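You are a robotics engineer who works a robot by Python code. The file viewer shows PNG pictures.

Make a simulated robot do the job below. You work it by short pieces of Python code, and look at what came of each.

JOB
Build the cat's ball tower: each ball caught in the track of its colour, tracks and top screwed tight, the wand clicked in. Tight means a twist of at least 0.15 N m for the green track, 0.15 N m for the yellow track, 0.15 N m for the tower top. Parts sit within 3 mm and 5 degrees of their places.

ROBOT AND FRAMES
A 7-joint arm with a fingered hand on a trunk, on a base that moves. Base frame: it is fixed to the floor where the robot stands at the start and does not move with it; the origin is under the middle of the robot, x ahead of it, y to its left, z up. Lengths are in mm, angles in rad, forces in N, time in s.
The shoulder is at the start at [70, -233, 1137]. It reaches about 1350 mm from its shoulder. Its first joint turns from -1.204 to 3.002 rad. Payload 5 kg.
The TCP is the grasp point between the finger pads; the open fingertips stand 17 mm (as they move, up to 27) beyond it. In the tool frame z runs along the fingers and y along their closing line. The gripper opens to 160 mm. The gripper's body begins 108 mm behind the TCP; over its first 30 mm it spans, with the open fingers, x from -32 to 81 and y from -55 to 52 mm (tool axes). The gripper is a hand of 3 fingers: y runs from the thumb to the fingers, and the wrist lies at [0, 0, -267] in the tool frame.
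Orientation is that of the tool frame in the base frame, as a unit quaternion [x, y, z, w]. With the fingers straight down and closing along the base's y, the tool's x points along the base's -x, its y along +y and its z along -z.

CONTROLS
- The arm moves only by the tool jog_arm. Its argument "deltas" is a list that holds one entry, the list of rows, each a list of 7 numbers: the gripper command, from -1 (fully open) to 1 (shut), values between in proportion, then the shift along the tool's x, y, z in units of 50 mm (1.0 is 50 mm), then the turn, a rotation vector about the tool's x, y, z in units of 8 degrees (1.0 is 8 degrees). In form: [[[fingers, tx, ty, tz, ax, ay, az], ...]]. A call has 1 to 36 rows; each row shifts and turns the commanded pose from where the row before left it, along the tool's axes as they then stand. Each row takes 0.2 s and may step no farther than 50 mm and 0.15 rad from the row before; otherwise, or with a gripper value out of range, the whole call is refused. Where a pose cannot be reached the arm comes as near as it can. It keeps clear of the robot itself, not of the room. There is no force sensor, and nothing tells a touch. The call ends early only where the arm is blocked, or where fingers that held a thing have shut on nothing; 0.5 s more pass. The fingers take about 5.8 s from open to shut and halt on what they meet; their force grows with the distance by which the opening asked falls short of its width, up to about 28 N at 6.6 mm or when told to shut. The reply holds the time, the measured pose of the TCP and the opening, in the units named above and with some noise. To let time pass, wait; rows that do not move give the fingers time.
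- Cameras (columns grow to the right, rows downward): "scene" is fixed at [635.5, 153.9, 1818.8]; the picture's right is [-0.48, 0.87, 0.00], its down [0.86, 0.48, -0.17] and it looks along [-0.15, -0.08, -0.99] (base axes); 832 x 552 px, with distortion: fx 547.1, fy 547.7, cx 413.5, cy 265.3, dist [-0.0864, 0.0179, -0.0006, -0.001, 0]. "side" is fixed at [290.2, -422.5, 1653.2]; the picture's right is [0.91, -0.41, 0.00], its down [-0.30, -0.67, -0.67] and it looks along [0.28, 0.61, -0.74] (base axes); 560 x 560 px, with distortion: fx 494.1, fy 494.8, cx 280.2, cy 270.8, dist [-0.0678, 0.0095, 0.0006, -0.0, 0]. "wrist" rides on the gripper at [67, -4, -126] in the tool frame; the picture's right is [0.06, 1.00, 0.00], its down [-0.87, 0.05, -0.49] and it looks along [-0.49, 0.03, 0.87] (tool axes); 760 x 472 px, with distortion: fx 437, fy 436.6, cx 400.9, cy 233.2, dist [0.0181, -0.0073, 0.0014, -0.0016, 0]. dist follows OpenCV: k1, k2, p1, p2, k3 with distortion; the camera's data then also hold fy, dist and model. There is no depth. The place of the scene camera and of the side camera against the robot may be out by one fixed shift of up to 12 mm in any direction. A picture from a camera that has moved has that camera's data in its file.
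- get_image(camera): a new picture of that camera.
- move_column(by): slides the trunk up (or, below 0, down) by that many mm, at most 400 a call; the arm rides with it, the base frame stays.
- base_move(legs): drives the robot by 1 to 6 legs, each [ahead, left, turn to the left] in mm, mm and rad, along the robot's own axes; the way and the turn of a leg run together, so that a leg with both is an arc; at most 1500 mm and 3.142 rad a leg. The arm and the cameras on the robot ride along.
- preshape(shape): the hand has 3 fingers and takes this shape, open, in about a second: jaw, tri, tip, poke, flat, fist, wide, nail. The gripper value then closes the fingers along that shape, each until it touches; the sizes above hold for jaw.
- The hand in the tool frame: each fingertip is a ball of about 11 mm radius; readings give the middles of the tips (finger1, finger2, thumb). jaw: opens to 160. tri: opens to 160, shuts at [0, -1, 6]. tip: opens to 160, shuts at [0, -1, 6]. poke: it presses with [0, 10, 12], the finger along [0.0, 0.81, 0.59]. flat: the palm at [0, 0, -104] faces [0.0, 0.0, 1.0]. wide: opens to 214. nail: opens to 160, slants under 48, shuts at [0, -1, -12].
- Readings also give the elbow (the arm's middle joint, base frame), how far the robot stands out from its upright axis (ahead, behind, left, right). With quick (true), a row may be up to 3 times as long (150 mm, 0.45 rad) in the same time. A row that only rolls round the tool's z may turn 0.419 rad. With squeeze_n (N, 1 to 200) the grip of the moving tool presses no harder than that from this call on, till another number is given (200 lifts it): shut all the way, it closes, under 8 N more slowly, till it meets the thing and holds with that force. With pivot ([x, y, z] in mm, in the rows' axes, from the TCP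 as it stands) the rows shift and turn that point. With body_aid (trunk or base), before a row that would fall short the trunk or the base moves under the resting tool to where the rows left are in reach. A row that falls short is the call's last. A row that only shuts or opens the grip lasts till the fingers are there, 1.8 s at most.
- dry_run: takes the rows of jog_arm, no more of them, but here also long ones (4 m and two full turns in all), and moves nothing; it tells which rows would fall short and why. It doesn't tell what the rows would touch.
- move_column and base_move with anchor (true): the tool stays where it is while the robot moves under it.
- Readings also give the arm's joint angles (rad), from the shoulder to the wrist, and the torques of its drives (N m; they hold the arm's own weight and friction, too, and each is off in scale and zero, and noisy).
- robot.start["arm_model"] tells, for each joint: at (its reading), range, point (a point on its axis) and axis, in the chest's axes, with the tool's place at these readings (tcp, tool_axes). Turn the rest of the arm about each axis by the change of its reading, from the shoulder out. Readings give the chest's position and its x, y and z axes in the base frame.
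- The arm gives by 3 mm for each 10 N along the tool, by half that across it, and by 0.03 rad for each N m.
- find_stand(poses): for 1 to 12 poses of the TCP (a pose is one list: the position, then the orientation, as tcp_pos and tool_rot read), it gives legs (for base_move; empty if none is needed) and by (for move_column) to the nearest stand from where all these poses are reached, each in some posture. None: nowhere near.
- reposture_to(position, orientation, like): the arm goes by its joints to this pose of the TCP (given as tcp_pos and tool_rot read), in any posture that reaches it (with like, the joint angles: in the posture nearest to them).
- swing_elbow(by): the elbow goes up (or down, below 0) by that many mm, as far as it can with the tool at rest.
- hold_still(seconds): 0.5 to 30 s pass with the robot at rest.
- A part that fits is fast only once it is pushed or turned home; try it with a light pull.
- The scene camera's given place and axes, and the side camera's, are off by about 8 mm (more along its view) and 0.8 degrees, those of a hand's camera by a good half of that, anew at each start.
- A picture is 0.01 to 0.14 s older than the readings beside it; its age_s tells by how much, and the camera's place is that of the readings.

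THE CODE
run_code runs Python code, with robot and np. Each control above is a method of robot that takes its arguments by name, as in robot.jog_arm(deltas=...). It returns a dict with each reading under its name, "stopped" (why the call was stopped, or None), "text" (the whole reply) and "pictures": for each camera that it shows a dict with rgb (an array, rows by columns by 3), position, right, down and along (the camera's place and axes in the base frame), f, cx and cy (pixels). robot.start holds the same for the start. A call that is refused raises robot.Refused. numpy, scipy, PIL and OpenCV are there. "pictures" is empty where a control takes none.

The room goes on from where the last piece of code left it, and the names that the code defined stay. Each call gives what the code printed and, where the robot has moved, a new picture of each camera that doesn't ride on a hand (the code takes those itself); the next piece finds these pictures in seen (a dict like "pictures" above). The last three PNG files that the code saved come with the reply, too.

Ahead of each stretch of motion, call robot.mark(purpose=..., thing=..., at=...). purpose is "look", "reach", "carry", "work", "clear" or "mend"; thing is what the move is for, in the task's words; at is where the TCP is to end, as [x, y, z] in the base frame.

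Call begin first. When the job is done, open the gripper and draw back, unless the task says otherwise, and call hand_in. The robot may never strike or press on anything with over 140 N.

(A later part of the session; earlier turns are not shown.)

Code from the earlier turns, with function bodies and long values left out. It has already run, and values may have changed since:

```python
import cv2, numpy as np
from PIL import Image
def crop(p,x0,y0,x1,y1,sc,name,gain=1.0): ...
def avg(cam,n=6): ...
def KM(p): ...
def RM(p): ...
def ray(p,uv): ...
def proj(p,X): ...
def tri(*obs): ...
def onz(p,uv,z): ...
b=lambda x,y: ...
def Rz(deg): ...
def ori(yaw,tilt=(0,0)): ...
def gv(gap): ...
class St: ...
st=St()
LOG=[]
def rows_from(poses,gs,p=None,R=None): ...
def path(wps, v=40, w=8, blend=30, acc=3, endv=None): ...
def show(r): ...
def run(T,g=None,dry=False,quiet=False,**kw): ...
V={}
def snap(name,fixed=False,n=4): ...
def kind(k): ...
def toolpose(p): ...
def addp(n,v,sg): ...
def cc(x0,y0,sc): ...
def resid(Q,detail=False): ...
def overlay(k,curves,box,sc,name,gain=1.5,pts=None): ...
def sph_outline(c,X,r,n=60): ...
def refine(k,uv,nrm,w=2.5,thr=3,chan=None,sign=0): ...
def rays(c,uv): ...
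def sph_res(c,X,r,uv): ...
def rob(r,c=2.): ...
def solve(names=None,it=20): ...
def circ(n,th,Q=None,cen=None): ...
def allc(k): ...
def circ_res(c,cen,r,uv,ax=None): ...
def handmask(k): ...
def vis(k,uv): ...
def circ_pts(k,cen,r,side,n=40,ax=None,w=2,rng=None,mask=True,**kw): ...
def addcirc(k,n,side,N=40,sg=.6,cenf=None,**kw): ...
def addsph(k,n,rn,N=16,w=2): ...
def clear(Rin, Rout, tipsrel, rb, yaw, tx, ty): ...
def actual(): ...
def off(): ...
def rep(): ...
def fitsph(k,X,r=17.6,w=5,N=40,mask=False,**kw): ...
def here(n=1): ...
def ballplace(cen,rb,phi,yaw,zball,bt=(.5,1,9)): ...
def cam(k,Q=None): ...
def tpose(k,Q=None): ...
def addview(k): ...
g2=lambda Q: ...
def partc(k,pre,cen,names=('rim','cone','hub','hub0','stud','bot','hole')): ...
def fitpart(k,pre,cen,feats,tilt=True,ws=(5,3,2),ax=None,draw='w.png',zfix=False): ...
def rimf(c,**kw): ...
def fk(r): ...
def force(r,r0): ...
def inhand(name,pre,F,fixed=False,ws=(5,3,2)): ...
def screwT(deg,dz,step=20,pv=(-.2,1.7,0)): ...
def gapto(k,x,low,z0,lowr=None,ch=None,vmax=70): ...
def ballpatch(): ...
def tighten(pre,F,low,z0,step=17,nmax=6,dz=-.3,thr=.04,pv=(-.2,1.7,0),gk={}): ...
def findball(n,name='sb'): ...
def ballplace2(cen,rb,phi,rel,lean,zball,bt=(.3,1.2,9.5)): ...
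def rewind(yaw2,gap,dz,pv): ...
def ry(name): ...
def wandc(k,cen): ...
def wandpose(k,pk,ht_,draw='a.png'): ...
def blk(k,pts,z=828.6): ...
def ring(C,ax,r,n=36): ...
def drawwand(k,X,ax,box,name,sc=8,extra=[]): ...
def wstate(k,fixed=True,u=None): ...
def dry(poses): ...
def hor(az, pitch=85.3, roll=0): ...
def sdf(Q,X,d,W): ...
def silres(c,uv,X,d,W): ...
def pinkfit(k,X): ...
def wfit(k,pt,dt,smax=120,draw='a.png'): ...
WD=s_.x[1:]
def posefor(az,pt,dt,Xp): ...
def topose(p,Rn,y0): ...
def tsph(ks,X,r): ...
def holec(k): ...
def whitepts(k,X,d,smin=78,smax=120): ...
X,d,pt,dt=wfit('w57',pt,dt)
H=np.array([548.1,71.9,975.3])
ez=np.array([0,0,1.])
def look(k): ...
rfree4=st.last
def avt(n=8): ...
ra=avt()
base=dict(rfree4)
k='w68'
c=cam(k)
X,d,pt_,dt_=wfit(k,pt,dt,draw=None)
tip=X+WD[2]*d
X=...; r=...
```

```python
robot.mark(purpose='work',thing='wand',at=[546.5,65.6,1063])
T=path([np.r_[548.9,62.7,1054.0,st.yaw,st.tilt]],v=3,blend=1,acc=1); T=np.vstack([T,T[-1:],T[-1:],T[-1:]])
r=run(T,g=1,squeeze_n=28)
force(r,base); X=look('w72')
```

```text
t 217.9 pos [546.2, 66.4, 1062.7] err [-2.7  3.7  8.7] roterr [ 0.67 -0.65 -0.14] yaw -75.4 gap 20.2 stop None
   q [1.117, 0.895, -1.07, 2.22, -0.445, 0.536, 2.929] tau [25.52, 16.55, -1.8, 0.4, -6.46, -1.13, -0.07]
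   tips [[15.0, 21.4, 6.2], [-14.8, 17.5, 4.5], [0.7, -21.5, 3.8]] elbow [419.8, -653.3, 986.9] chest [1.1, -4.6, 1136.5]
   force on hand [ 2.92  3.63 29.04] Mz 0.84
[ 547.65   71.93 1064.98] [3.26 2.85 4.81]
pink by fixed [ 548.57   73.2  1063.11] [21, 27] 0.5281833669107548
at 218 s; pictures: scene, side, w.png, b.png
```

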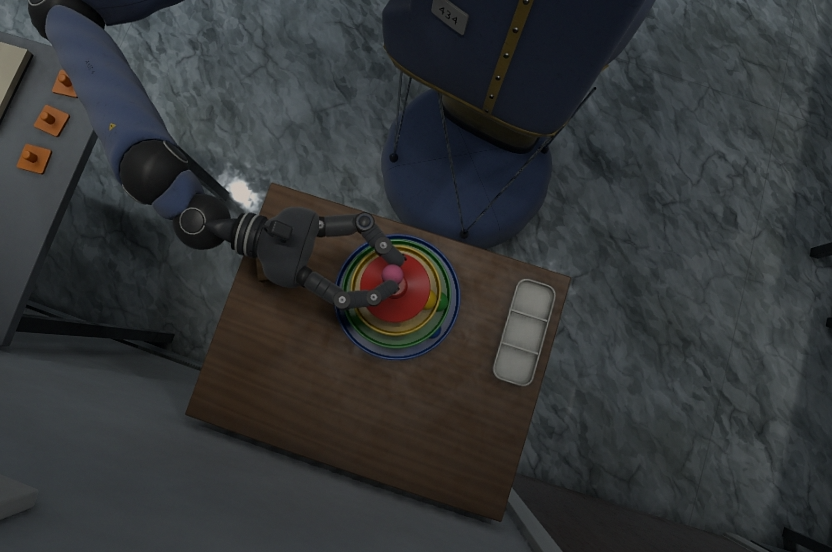

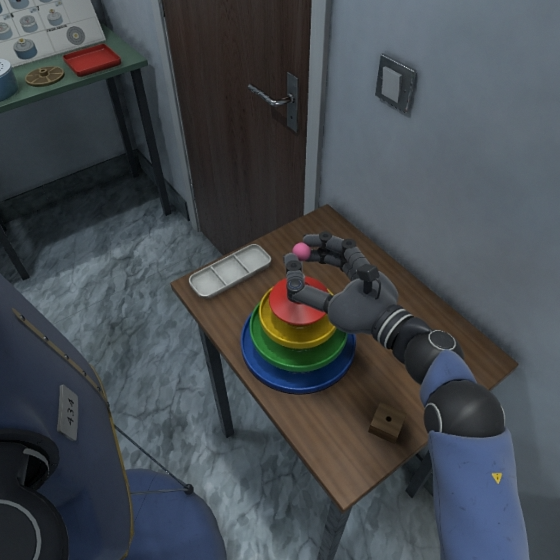

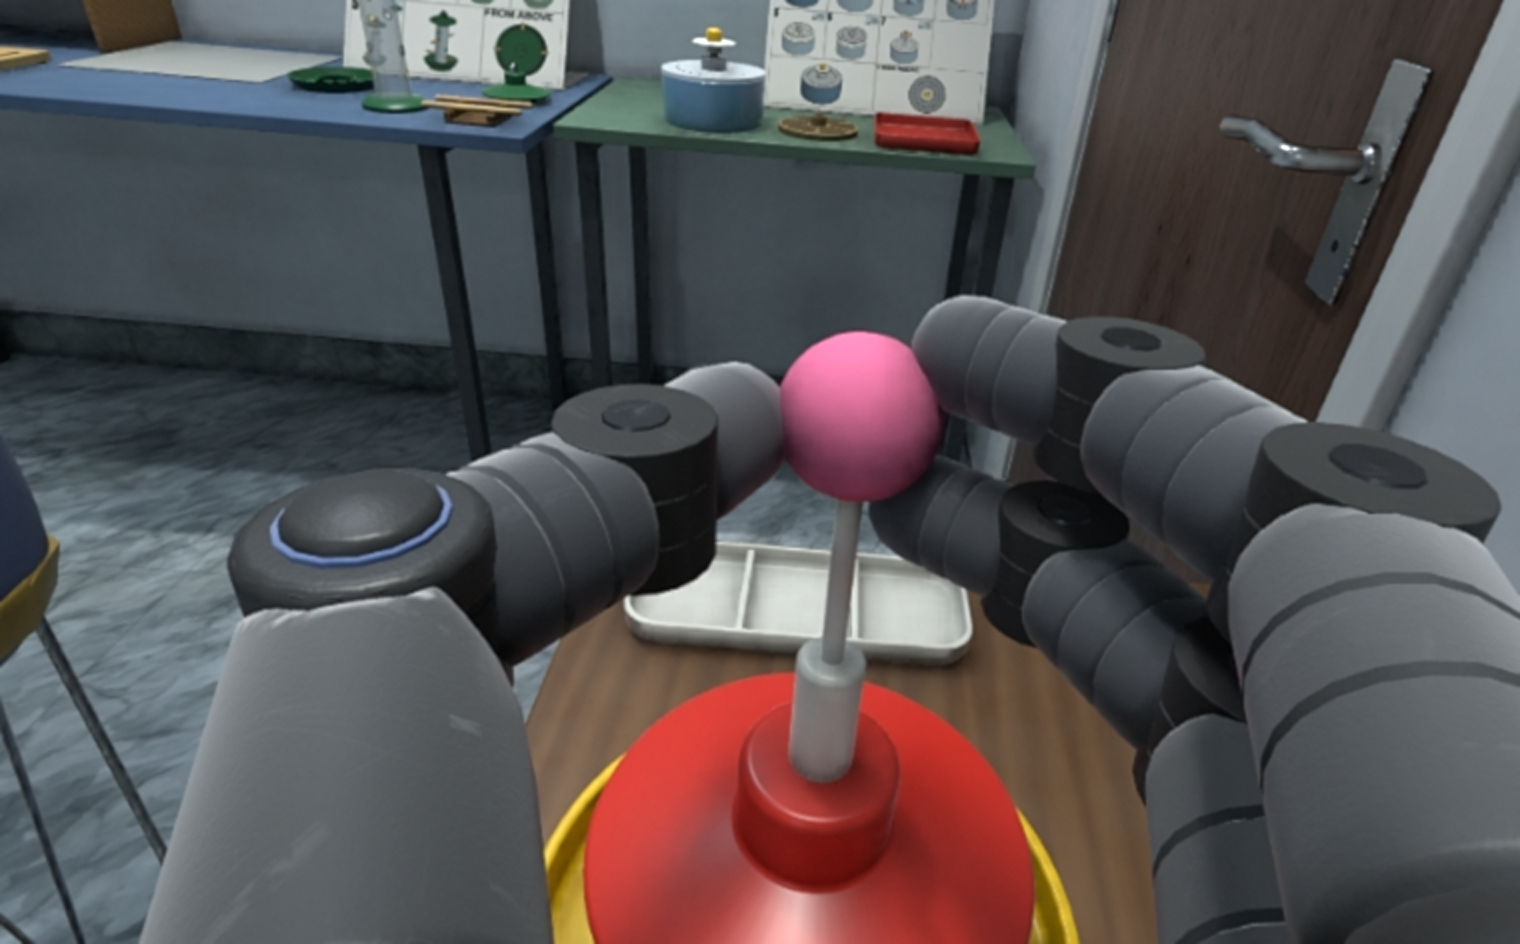

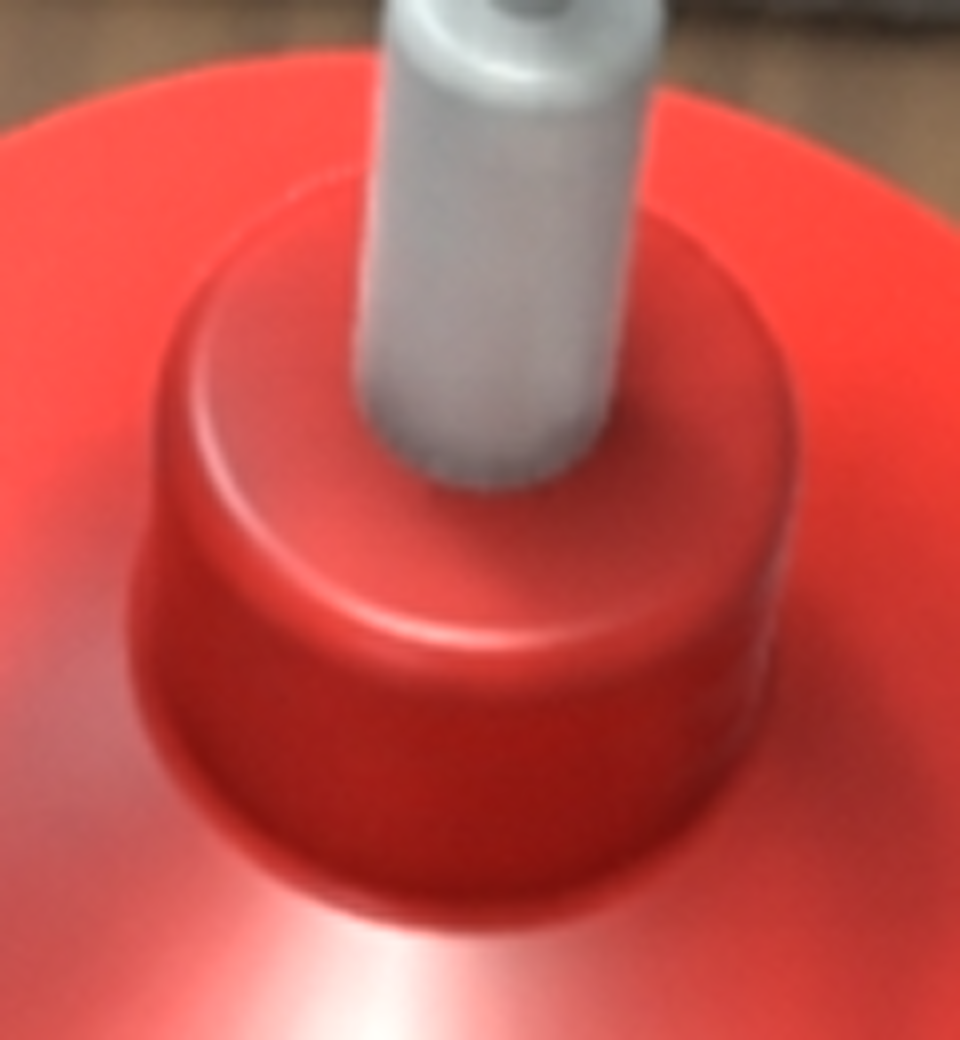

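```python
robot.mark(purpose='work',thing='wand',at=[546.5,65.6,1064.5])
T=path([np.r_[548.9,62.9,1065.3,st.yaw,st.tilt]],v=3,blend=1,acc=2); T=np.vstack([T,T[-1:],T[-1:],T[-1:]])
r=run(T,g=1,squeeze_n=28)
force(r,base); X=look('w73')
```

```text
t 219.8 pos [546.7, 66.3, 1063.6] err [-2.2  3.4 -1.7] roterr [ 0.19 -0.08 -0.1 ] yaw -75.4 gap 20.2 stop None
   q [1.124, 0.895, -1.065, 2.225, -0.456, 0.531, 2.944] tau [44.34, 11.37, 17.29, 3.67, 4.1, 0.94, -0.13]
   tips [[15.0, 21.4, 6.2], [-14.8, 17.5, 4.5], [0.7, -21.5, 3.8]] elbow [416.9, -649.9, 991.0] chest [4.8, -5.2, 1137.2]
   force on hand [ 2.68  3.12 -4.85] Mz 0.43
[ 548.05   72.14 1065.28] [2.39 2.84 4.87]
pink by fixed [ 548.56   73.33 1063.23] [21, 27] 0.5780418738933542
at 220 s; pictures: scene, side, w.png, b.png
```

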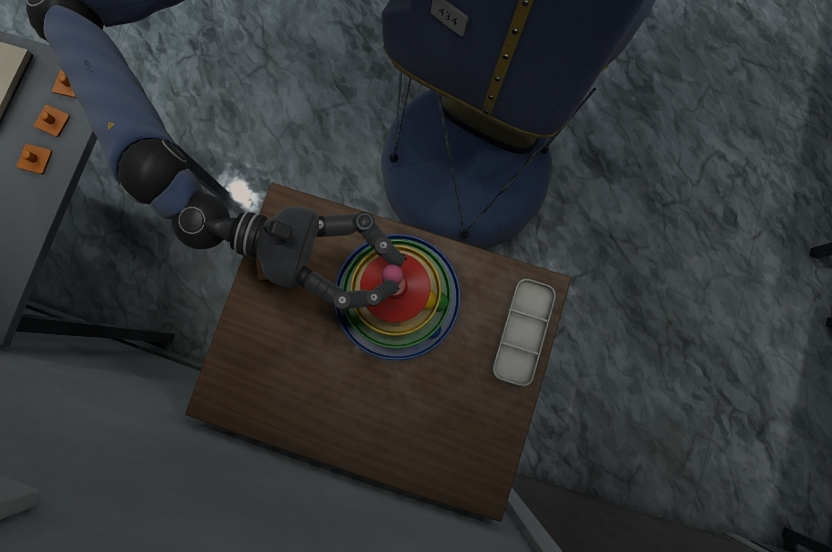

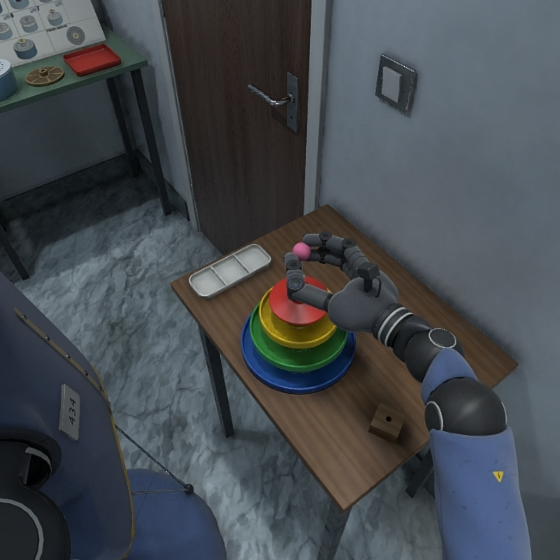

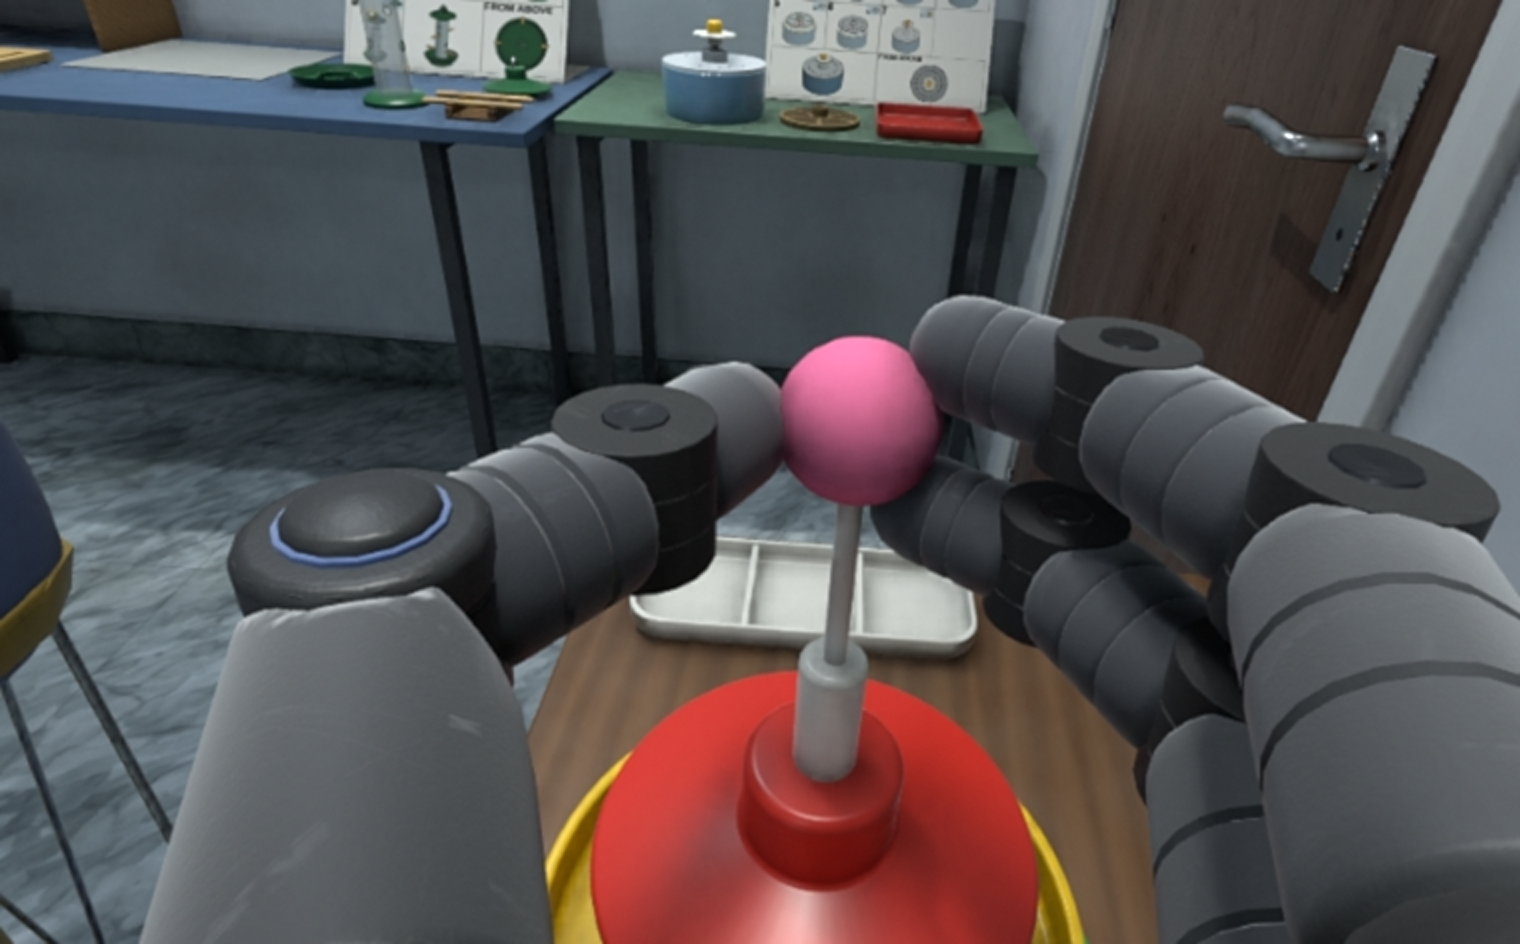

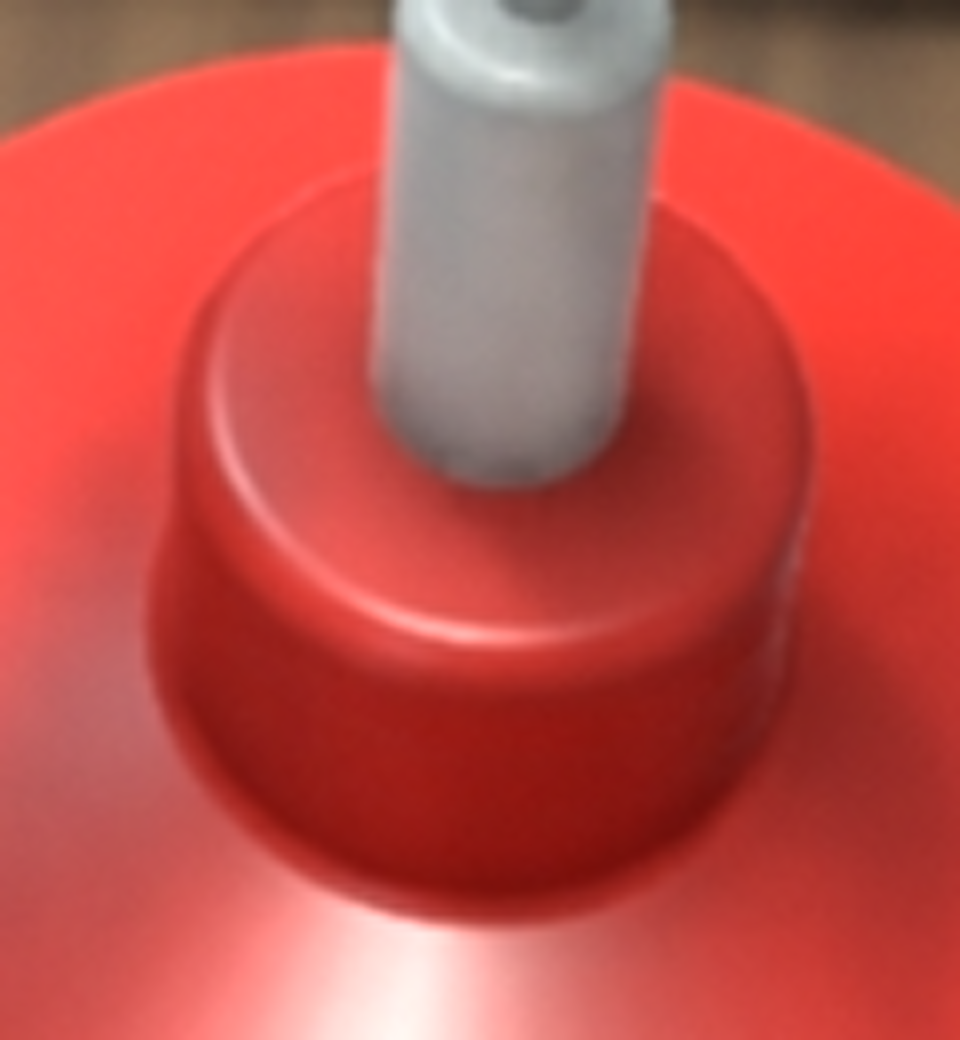

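```python
robot.mark(purpose='clear',thing='wand',at=[546.7,66.3,1063.5])
T=np.array([np.r_[549.3,63.4,1063.3,st.yaw,st.tilt]]*2)
r=run(T,g=1,squeeze_n=28,quiet=True); force(r,base)
r=run(here(2),g=1,squeeze_n=14,quiet=True); F=force(r,base)
print(r['time'],r['finger_gap'])
if F[2]>-2.5 and np.linalg.norm(F[:2])<6:
    r=run(here(2),g=1,squeeze_n=4); F=force(r,base)
X=look('w74')
```

```text
force on hand [2.17 1.35 1.56] Mz 0.45
   force on hand [ 1.5  -0.15  2.76] Mz 0.27
221.3 20.3
t 222.2 pos [547.0, 66.6, 1063.1] err [-2.3  3.2 -0.2] roterr [ 0.03 -0.16 -0.16] yaw -75.4 gap 21.3 stop None
   q [1.122, 0.894, -1.065, 2.224, -0.457, 0.532, 2.943] tau [40.87, 10.81, 13.07, 2.62, 2.02, 0.27, -0.09]
   tips [[15.4, 21.9, 7.1], [-15.2, 17.5, 5.5], [0.6, -22.0, 4.0]] elbow [418.5, -650.1, 991.1] chest [4.3, -5.6, 1137.3]
   force on hand [2.22 0.55 2.22] Mz 0.49
[ 547.99   72.83 1065.09] [2.71 2.66 5.3 ]
pink by fixed [ 548.61   73.65 1063.55] [23, 27] 0.5986171903045828
at 222 s; pictures: scene, side, w.png, b.png
```

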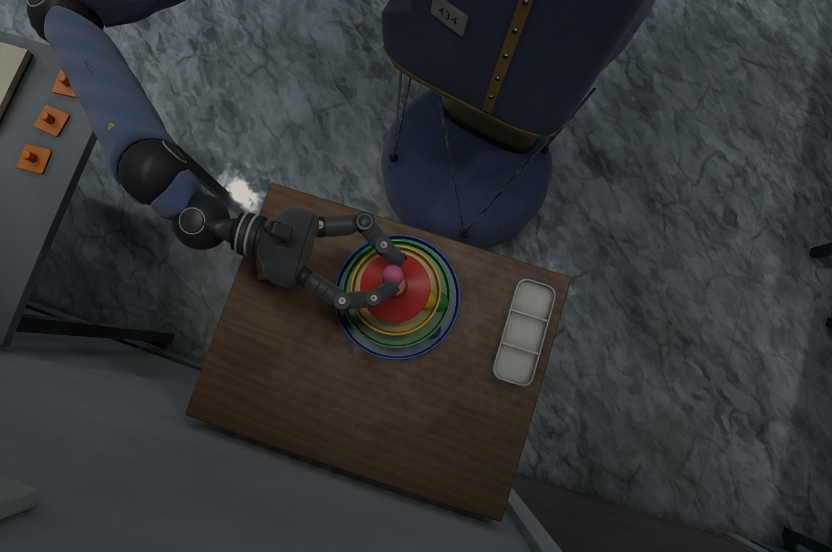

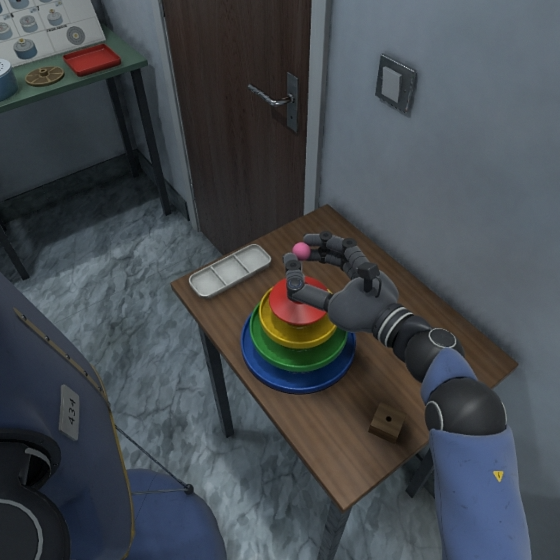

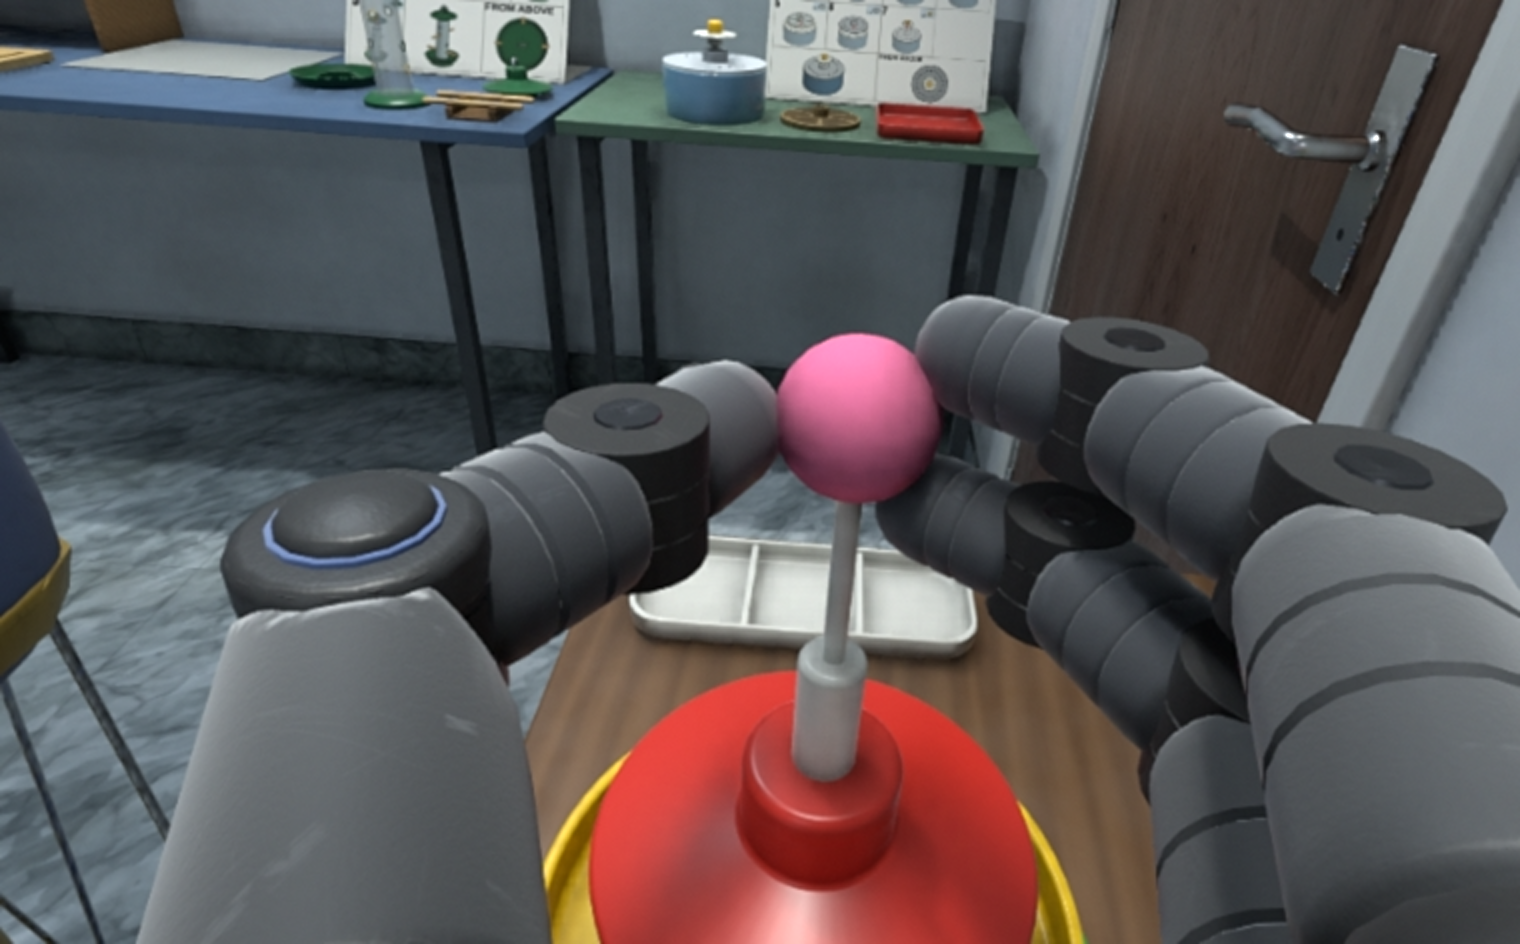

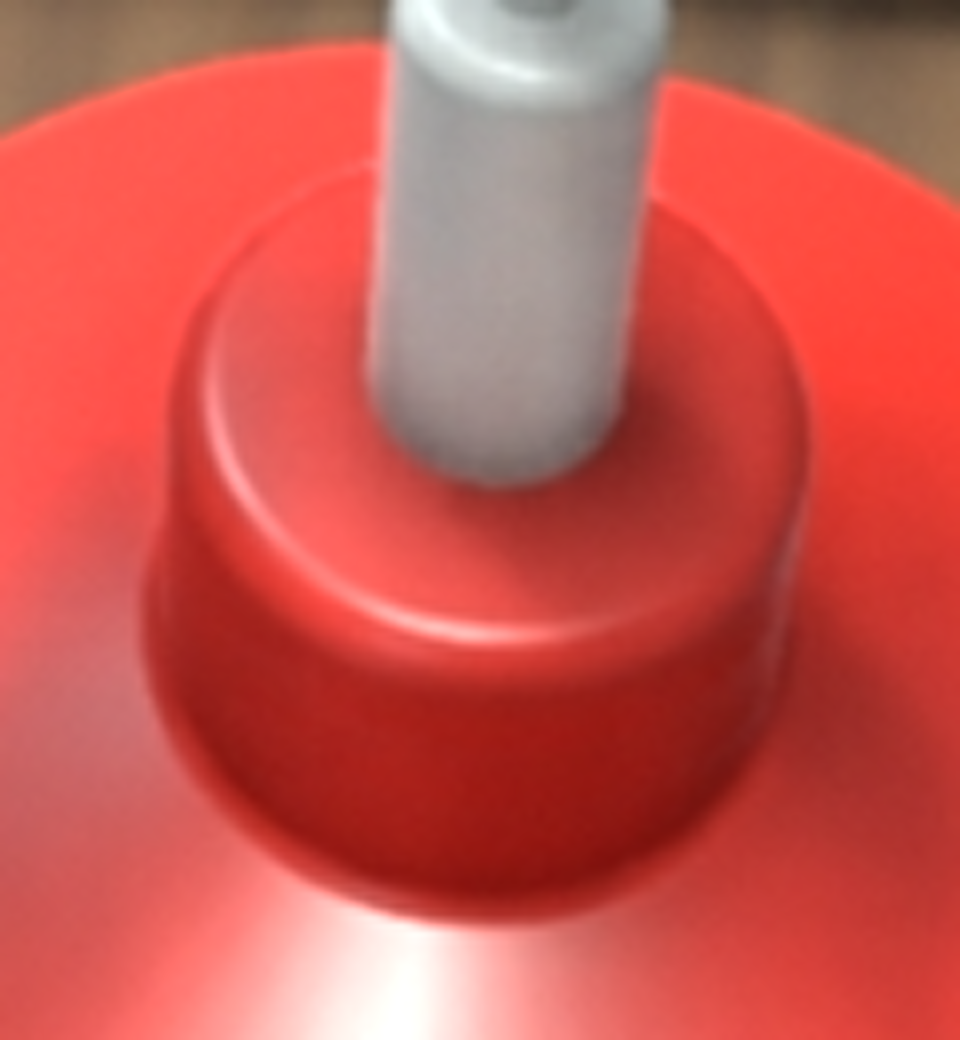

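```python
bk=-st.R[:,2].copy(); bk[2]=0; bk/=np.linalg.norm(bk); print(bk)
for dz in (0,30,60):
    Tb=path([np.r_[st.p+bk*55,st.yaw,st.tilt],np.r_[st.p+bk*150+[0,0,dz],st.yaw,st.tilt]],v=16,blend=25,acc=2)
    run(Tb,g=-1,dry=True)
crop(V['w74_scene'],0,0,300,300,3,'a.png',2.2)
```

```text
Traceback (most recent call last):
  File "code98", line 1, in <module>
    bk=-st.R[:,2].copy(); bk[2]=0; bk/=np.linalg.norm(bk); print(bk)
        ~~~~^^^^^
TypeError: Single rotation is not subscriptable.
at 222 s; pictures: none, as the robot has not moved
```

```python
bk=-st.R.as_matrix()[:,2].copy(); bk[2]=0; bk/=np.linalg.norm(bk); print(bk)
for dz in (0,30,60):
    Tb=path([np.r_[st.p+bk*55,st.yaw,st.tilt],np.r_[st.p+bk*150+[0,0,dz],st.yaw,st.tilt]],v=16,blend=25,acc=2)
    run(Tb,g=-1,dry=True)
crop(V['w74_scene'],0,0,300,300,3,'a.png',2.2)
```

```text
[ 0.26 -0.97  0.  ]
12 every row is in reach
fingertips at the last pose, as now bent (base frame): [[605.0, -66.0, 1077.0], [601.0, -70.0, 1047.0], [563.0, -81.0, 1062.0]]
12 every row is in reach
fingertips at the last pose, as now bent (base frame): [[605.0, -65.0, 1107.0], [601.0, -69.0, 1077.0], [563.0, -80.0, 1093.0]]
13 every row is in reach
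fingertips at the last pose, as now bent (base frame): [[605.0, -65.0, 1137.0], [602.0, -69.0, 1107.0], [563.0, -80.0, 1122.0]]
at 222 s; pictures: scene, side, a.png
```

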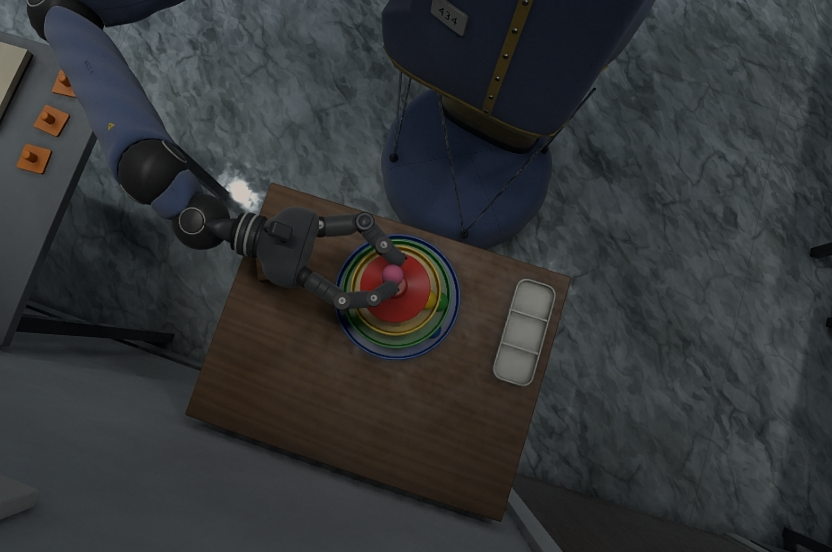

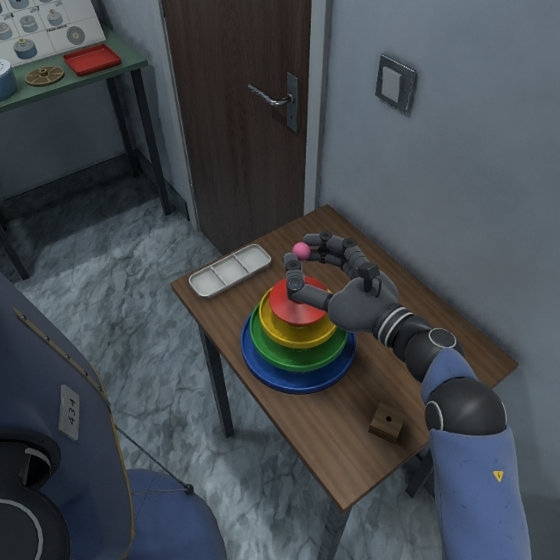

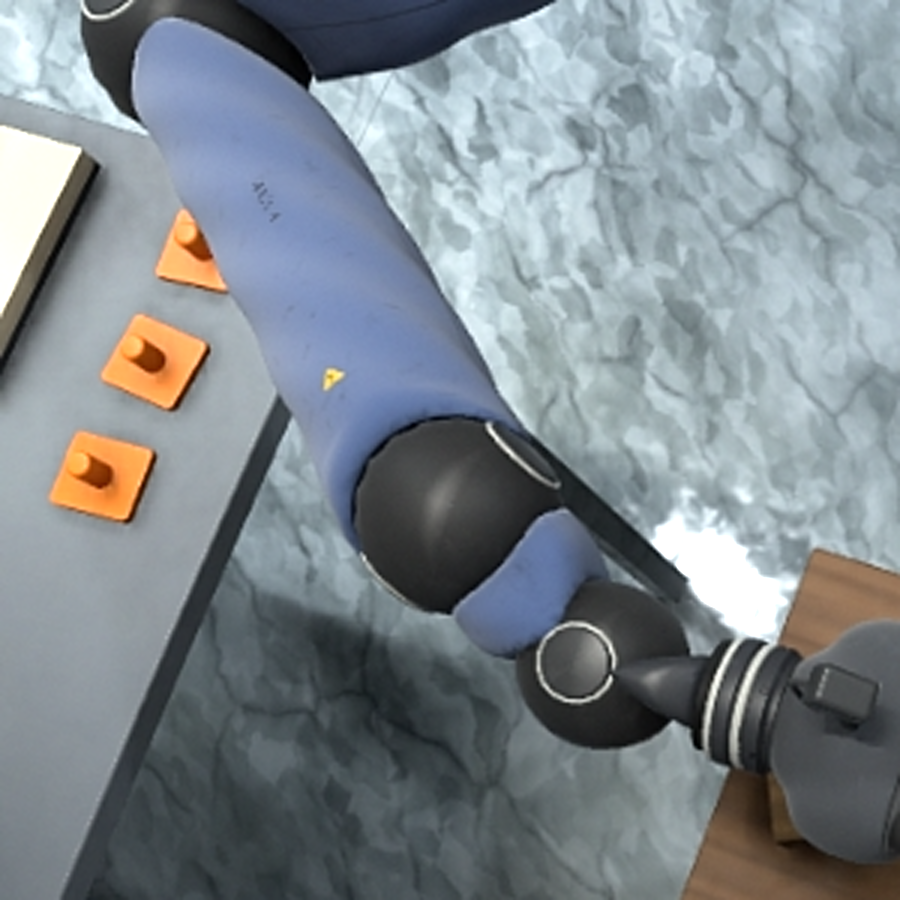

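```python
end=st.p+bk*140+[0,0,50]
robot.mark(purpose='clear',thing='wand',at=[float(v) for v in end])
r=run(here(),g=gv(60)); force(r,base)
if r['finger_gap']>45:
    X=look('w75')
    Tb=path([np.r_[st.p+bk*55,st.yaw,st.tilt],np.r_[end,st.yaw,st.tilt]],v=14,blend=25,acc=2)
    r=run(Tb,g=-1,squeeze_n=200)
snap('w76',fixed=True); addview('w76')
tsph(['w76_scene','w76_side'],X,14.9)
crop(V['w76_side'],220,220,380,400,5,'a.png',1.5)
crop(V['w76_scene'],320,220,480,380,6,'b.png',2.0)
```

```text
t 223.5 pos [546.4, 66.7, 1062.7] err [-2.9  3.3 -0.6] roterr [-0.1  -0.06 -0.17] yaw -75.4 gap 60.3 stop None
   q [1.122, 0.894, -1.065, 2.224, -0.457, 0.531, 2.943] tau [42.1, 10.87, 14.81, 2.44, 2.75, 0.23, -0.17]
   tips [[14.3, 40.0, 6.5], [-15.5, 40.2, 6.2], [-0.7, -42.1, 4.4]] elbow [418.5, -650.1, 991.1] chest [4.4, -5.5, 1137.2]
   force on hand [ 0.2  -0.05  0.07] Mz 0.03
[ 548.24   72.56 1065.2 ] [3.29 2.75 4.55]
pink by fixed [ 548.9    73.41 1063.93] [24, 32] 0.6047241120504496
t 226.6 pos [583.6, -69.7, 1112.9] err [-1.97  2.12 -0.4 ] roterr [ 0.13 -0.03 -0.16] yaw -75.4 gap 160.0 stop None
   q [1.136, 1.091, -0.962, 2.142, -0.464, 0.82, 2.981] tau [38.35, 13.9, 15.5, 0.55, 2.46, 0.24, -0.13]
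   tips [[15.0, 89.9, 7.0], [-16.0, 91.0, 5.9], [0.0, -92.4, 4.9]] elbow [336.9, -716.5, 1036.6] chest [5.6, -6.8, 1137.6]
pink by fixed [ 548.94   73.53 1063.84] [24, 32] 0.5762027923755356
at 227 s; pictures: scene, side, w.png, a.png, b.png
```

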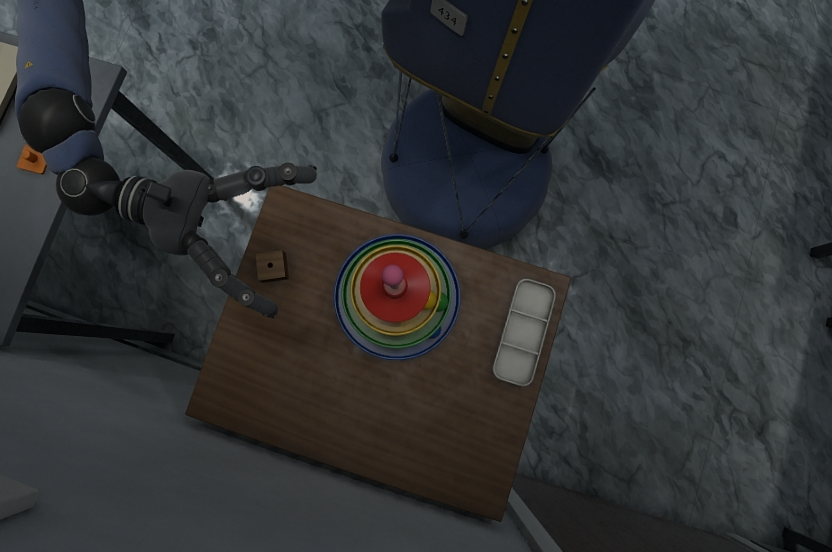

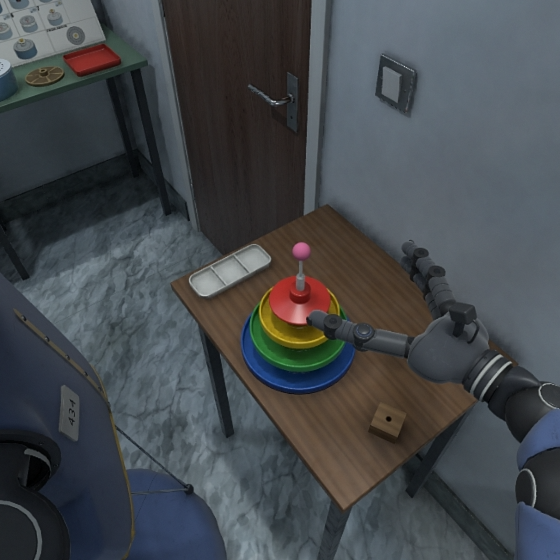

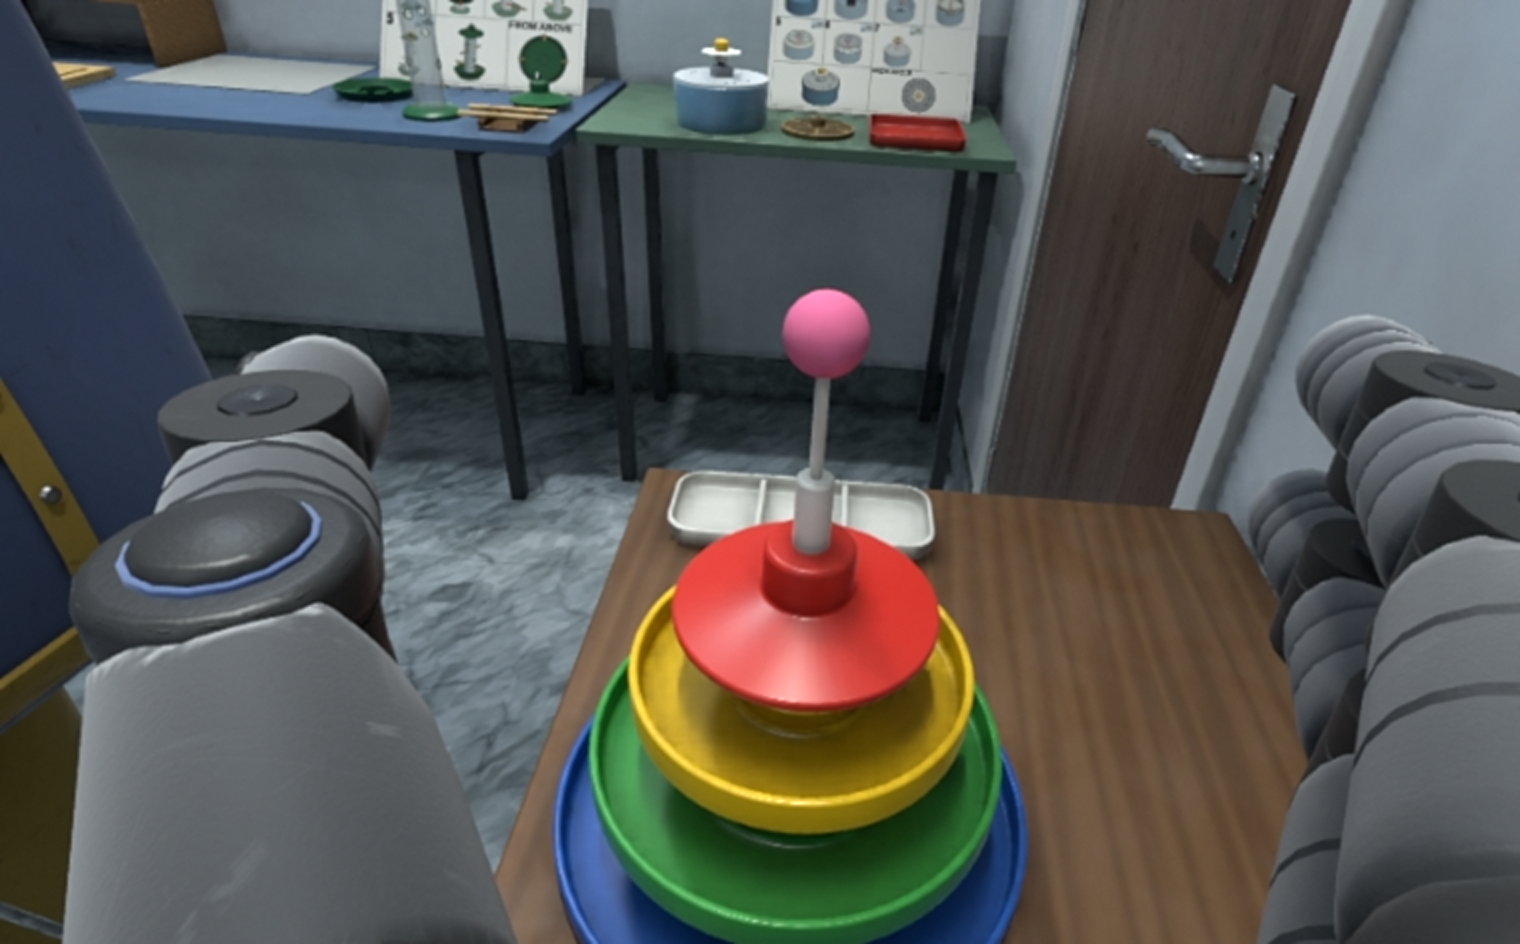

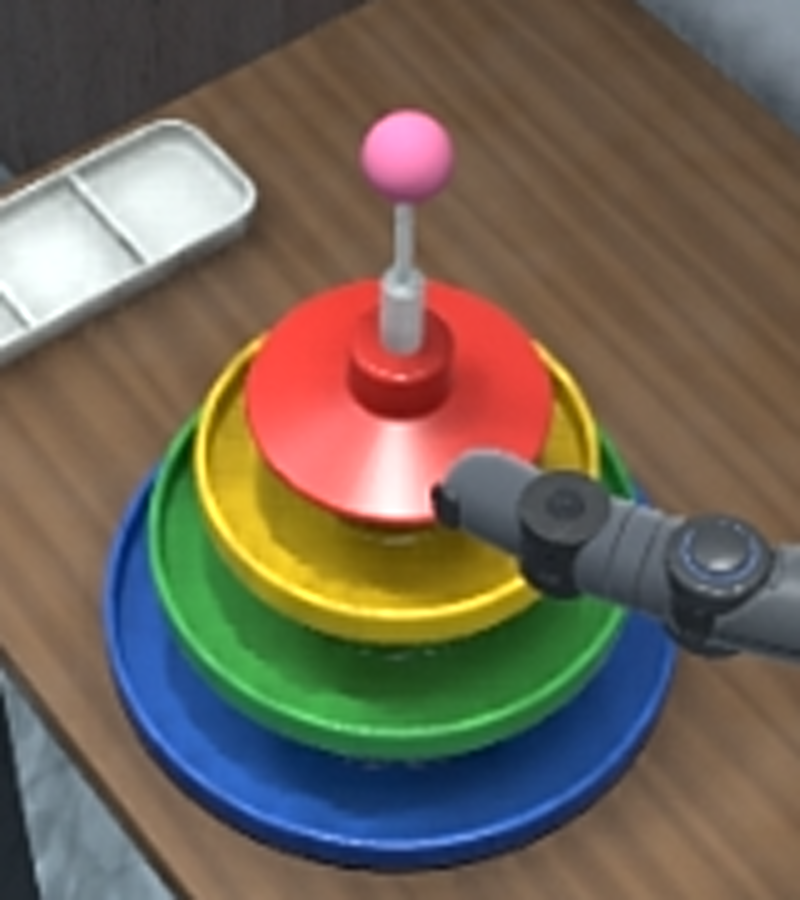

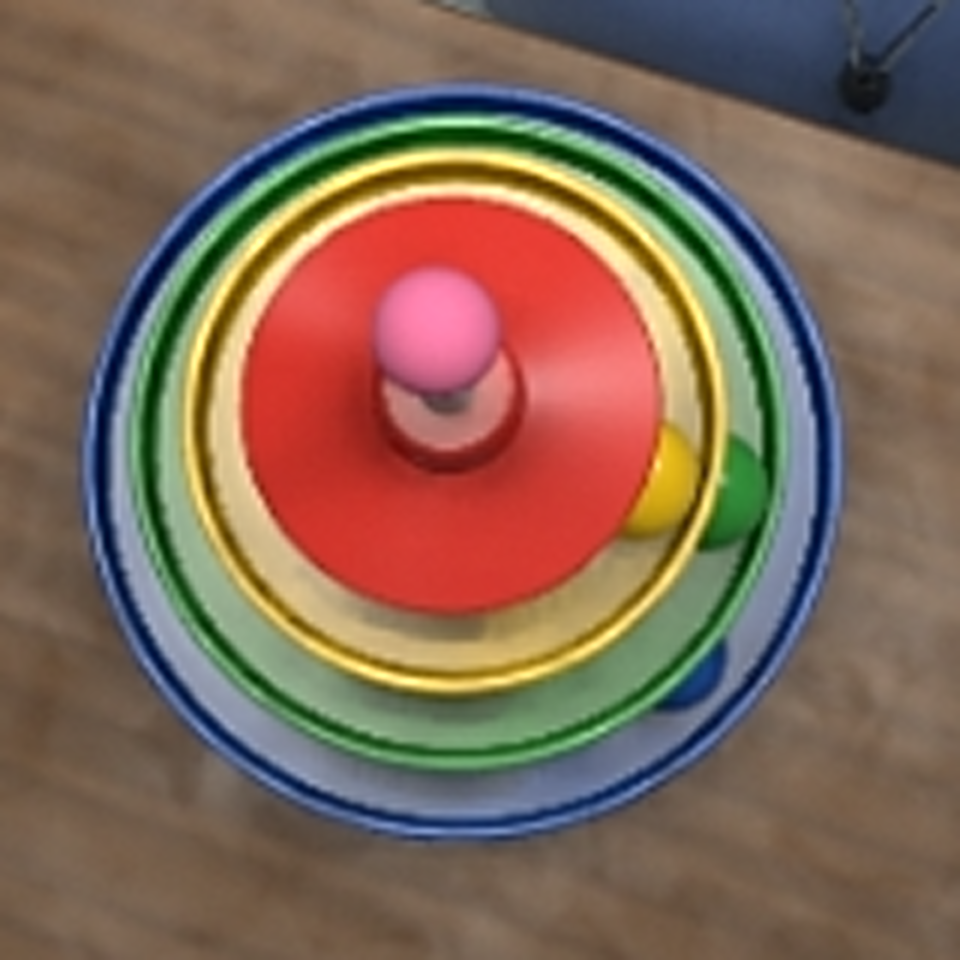

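```python
a=[cv2.resize(np.clip(V[k]['rgb'][345:425,368:456].astype(np.float32)*2.0,0,255),None,fx=6,fy=6,interpolation=cv2.INTER_CUBIC) for k in('w73','w75')]
a.append(cv2.resize(np.clip(V['w76']['rgb'][252:292,383:427].astype(np.float32)*2.0,0,255),None,fx=12,fy=12,interpolation=cv2.INTER_CUBIC))
Image.fromarray(np.clip(np.hstack(a),0,255).astype(np.uint8)).save('a.png')
s0=robot.start['pictures']['scene']['rgb']
Image.fromarray(np.clip(np.hstack([s0,V['w76_scene']['rgb']]).astype(np.float32)*1.8,0,255).astype(np.uint8)).save('b.png')
print('lean deg',np.degrees(np.hypot(548.94-548.2,73.53-72.1)/91))
```

```text
lean deg 1.0137727717542717
at 227 s; pictures: a.png, b.png
```

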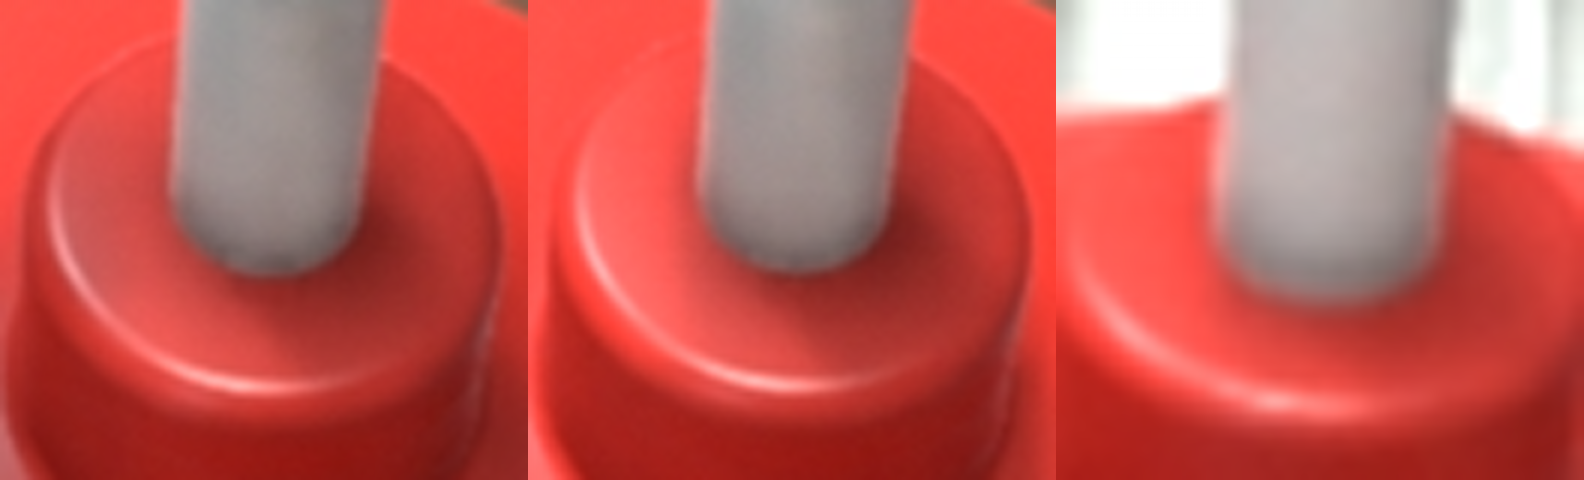

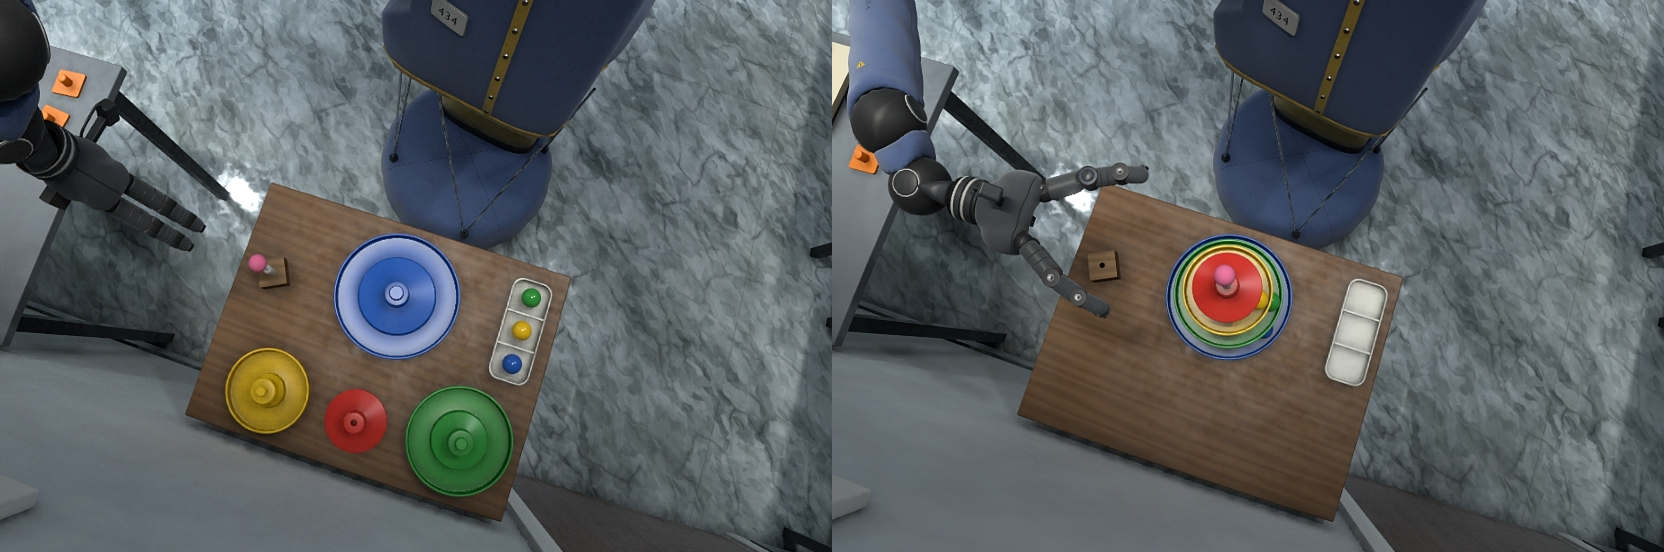

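Request:
hand_in()

```text
Handed in.
```

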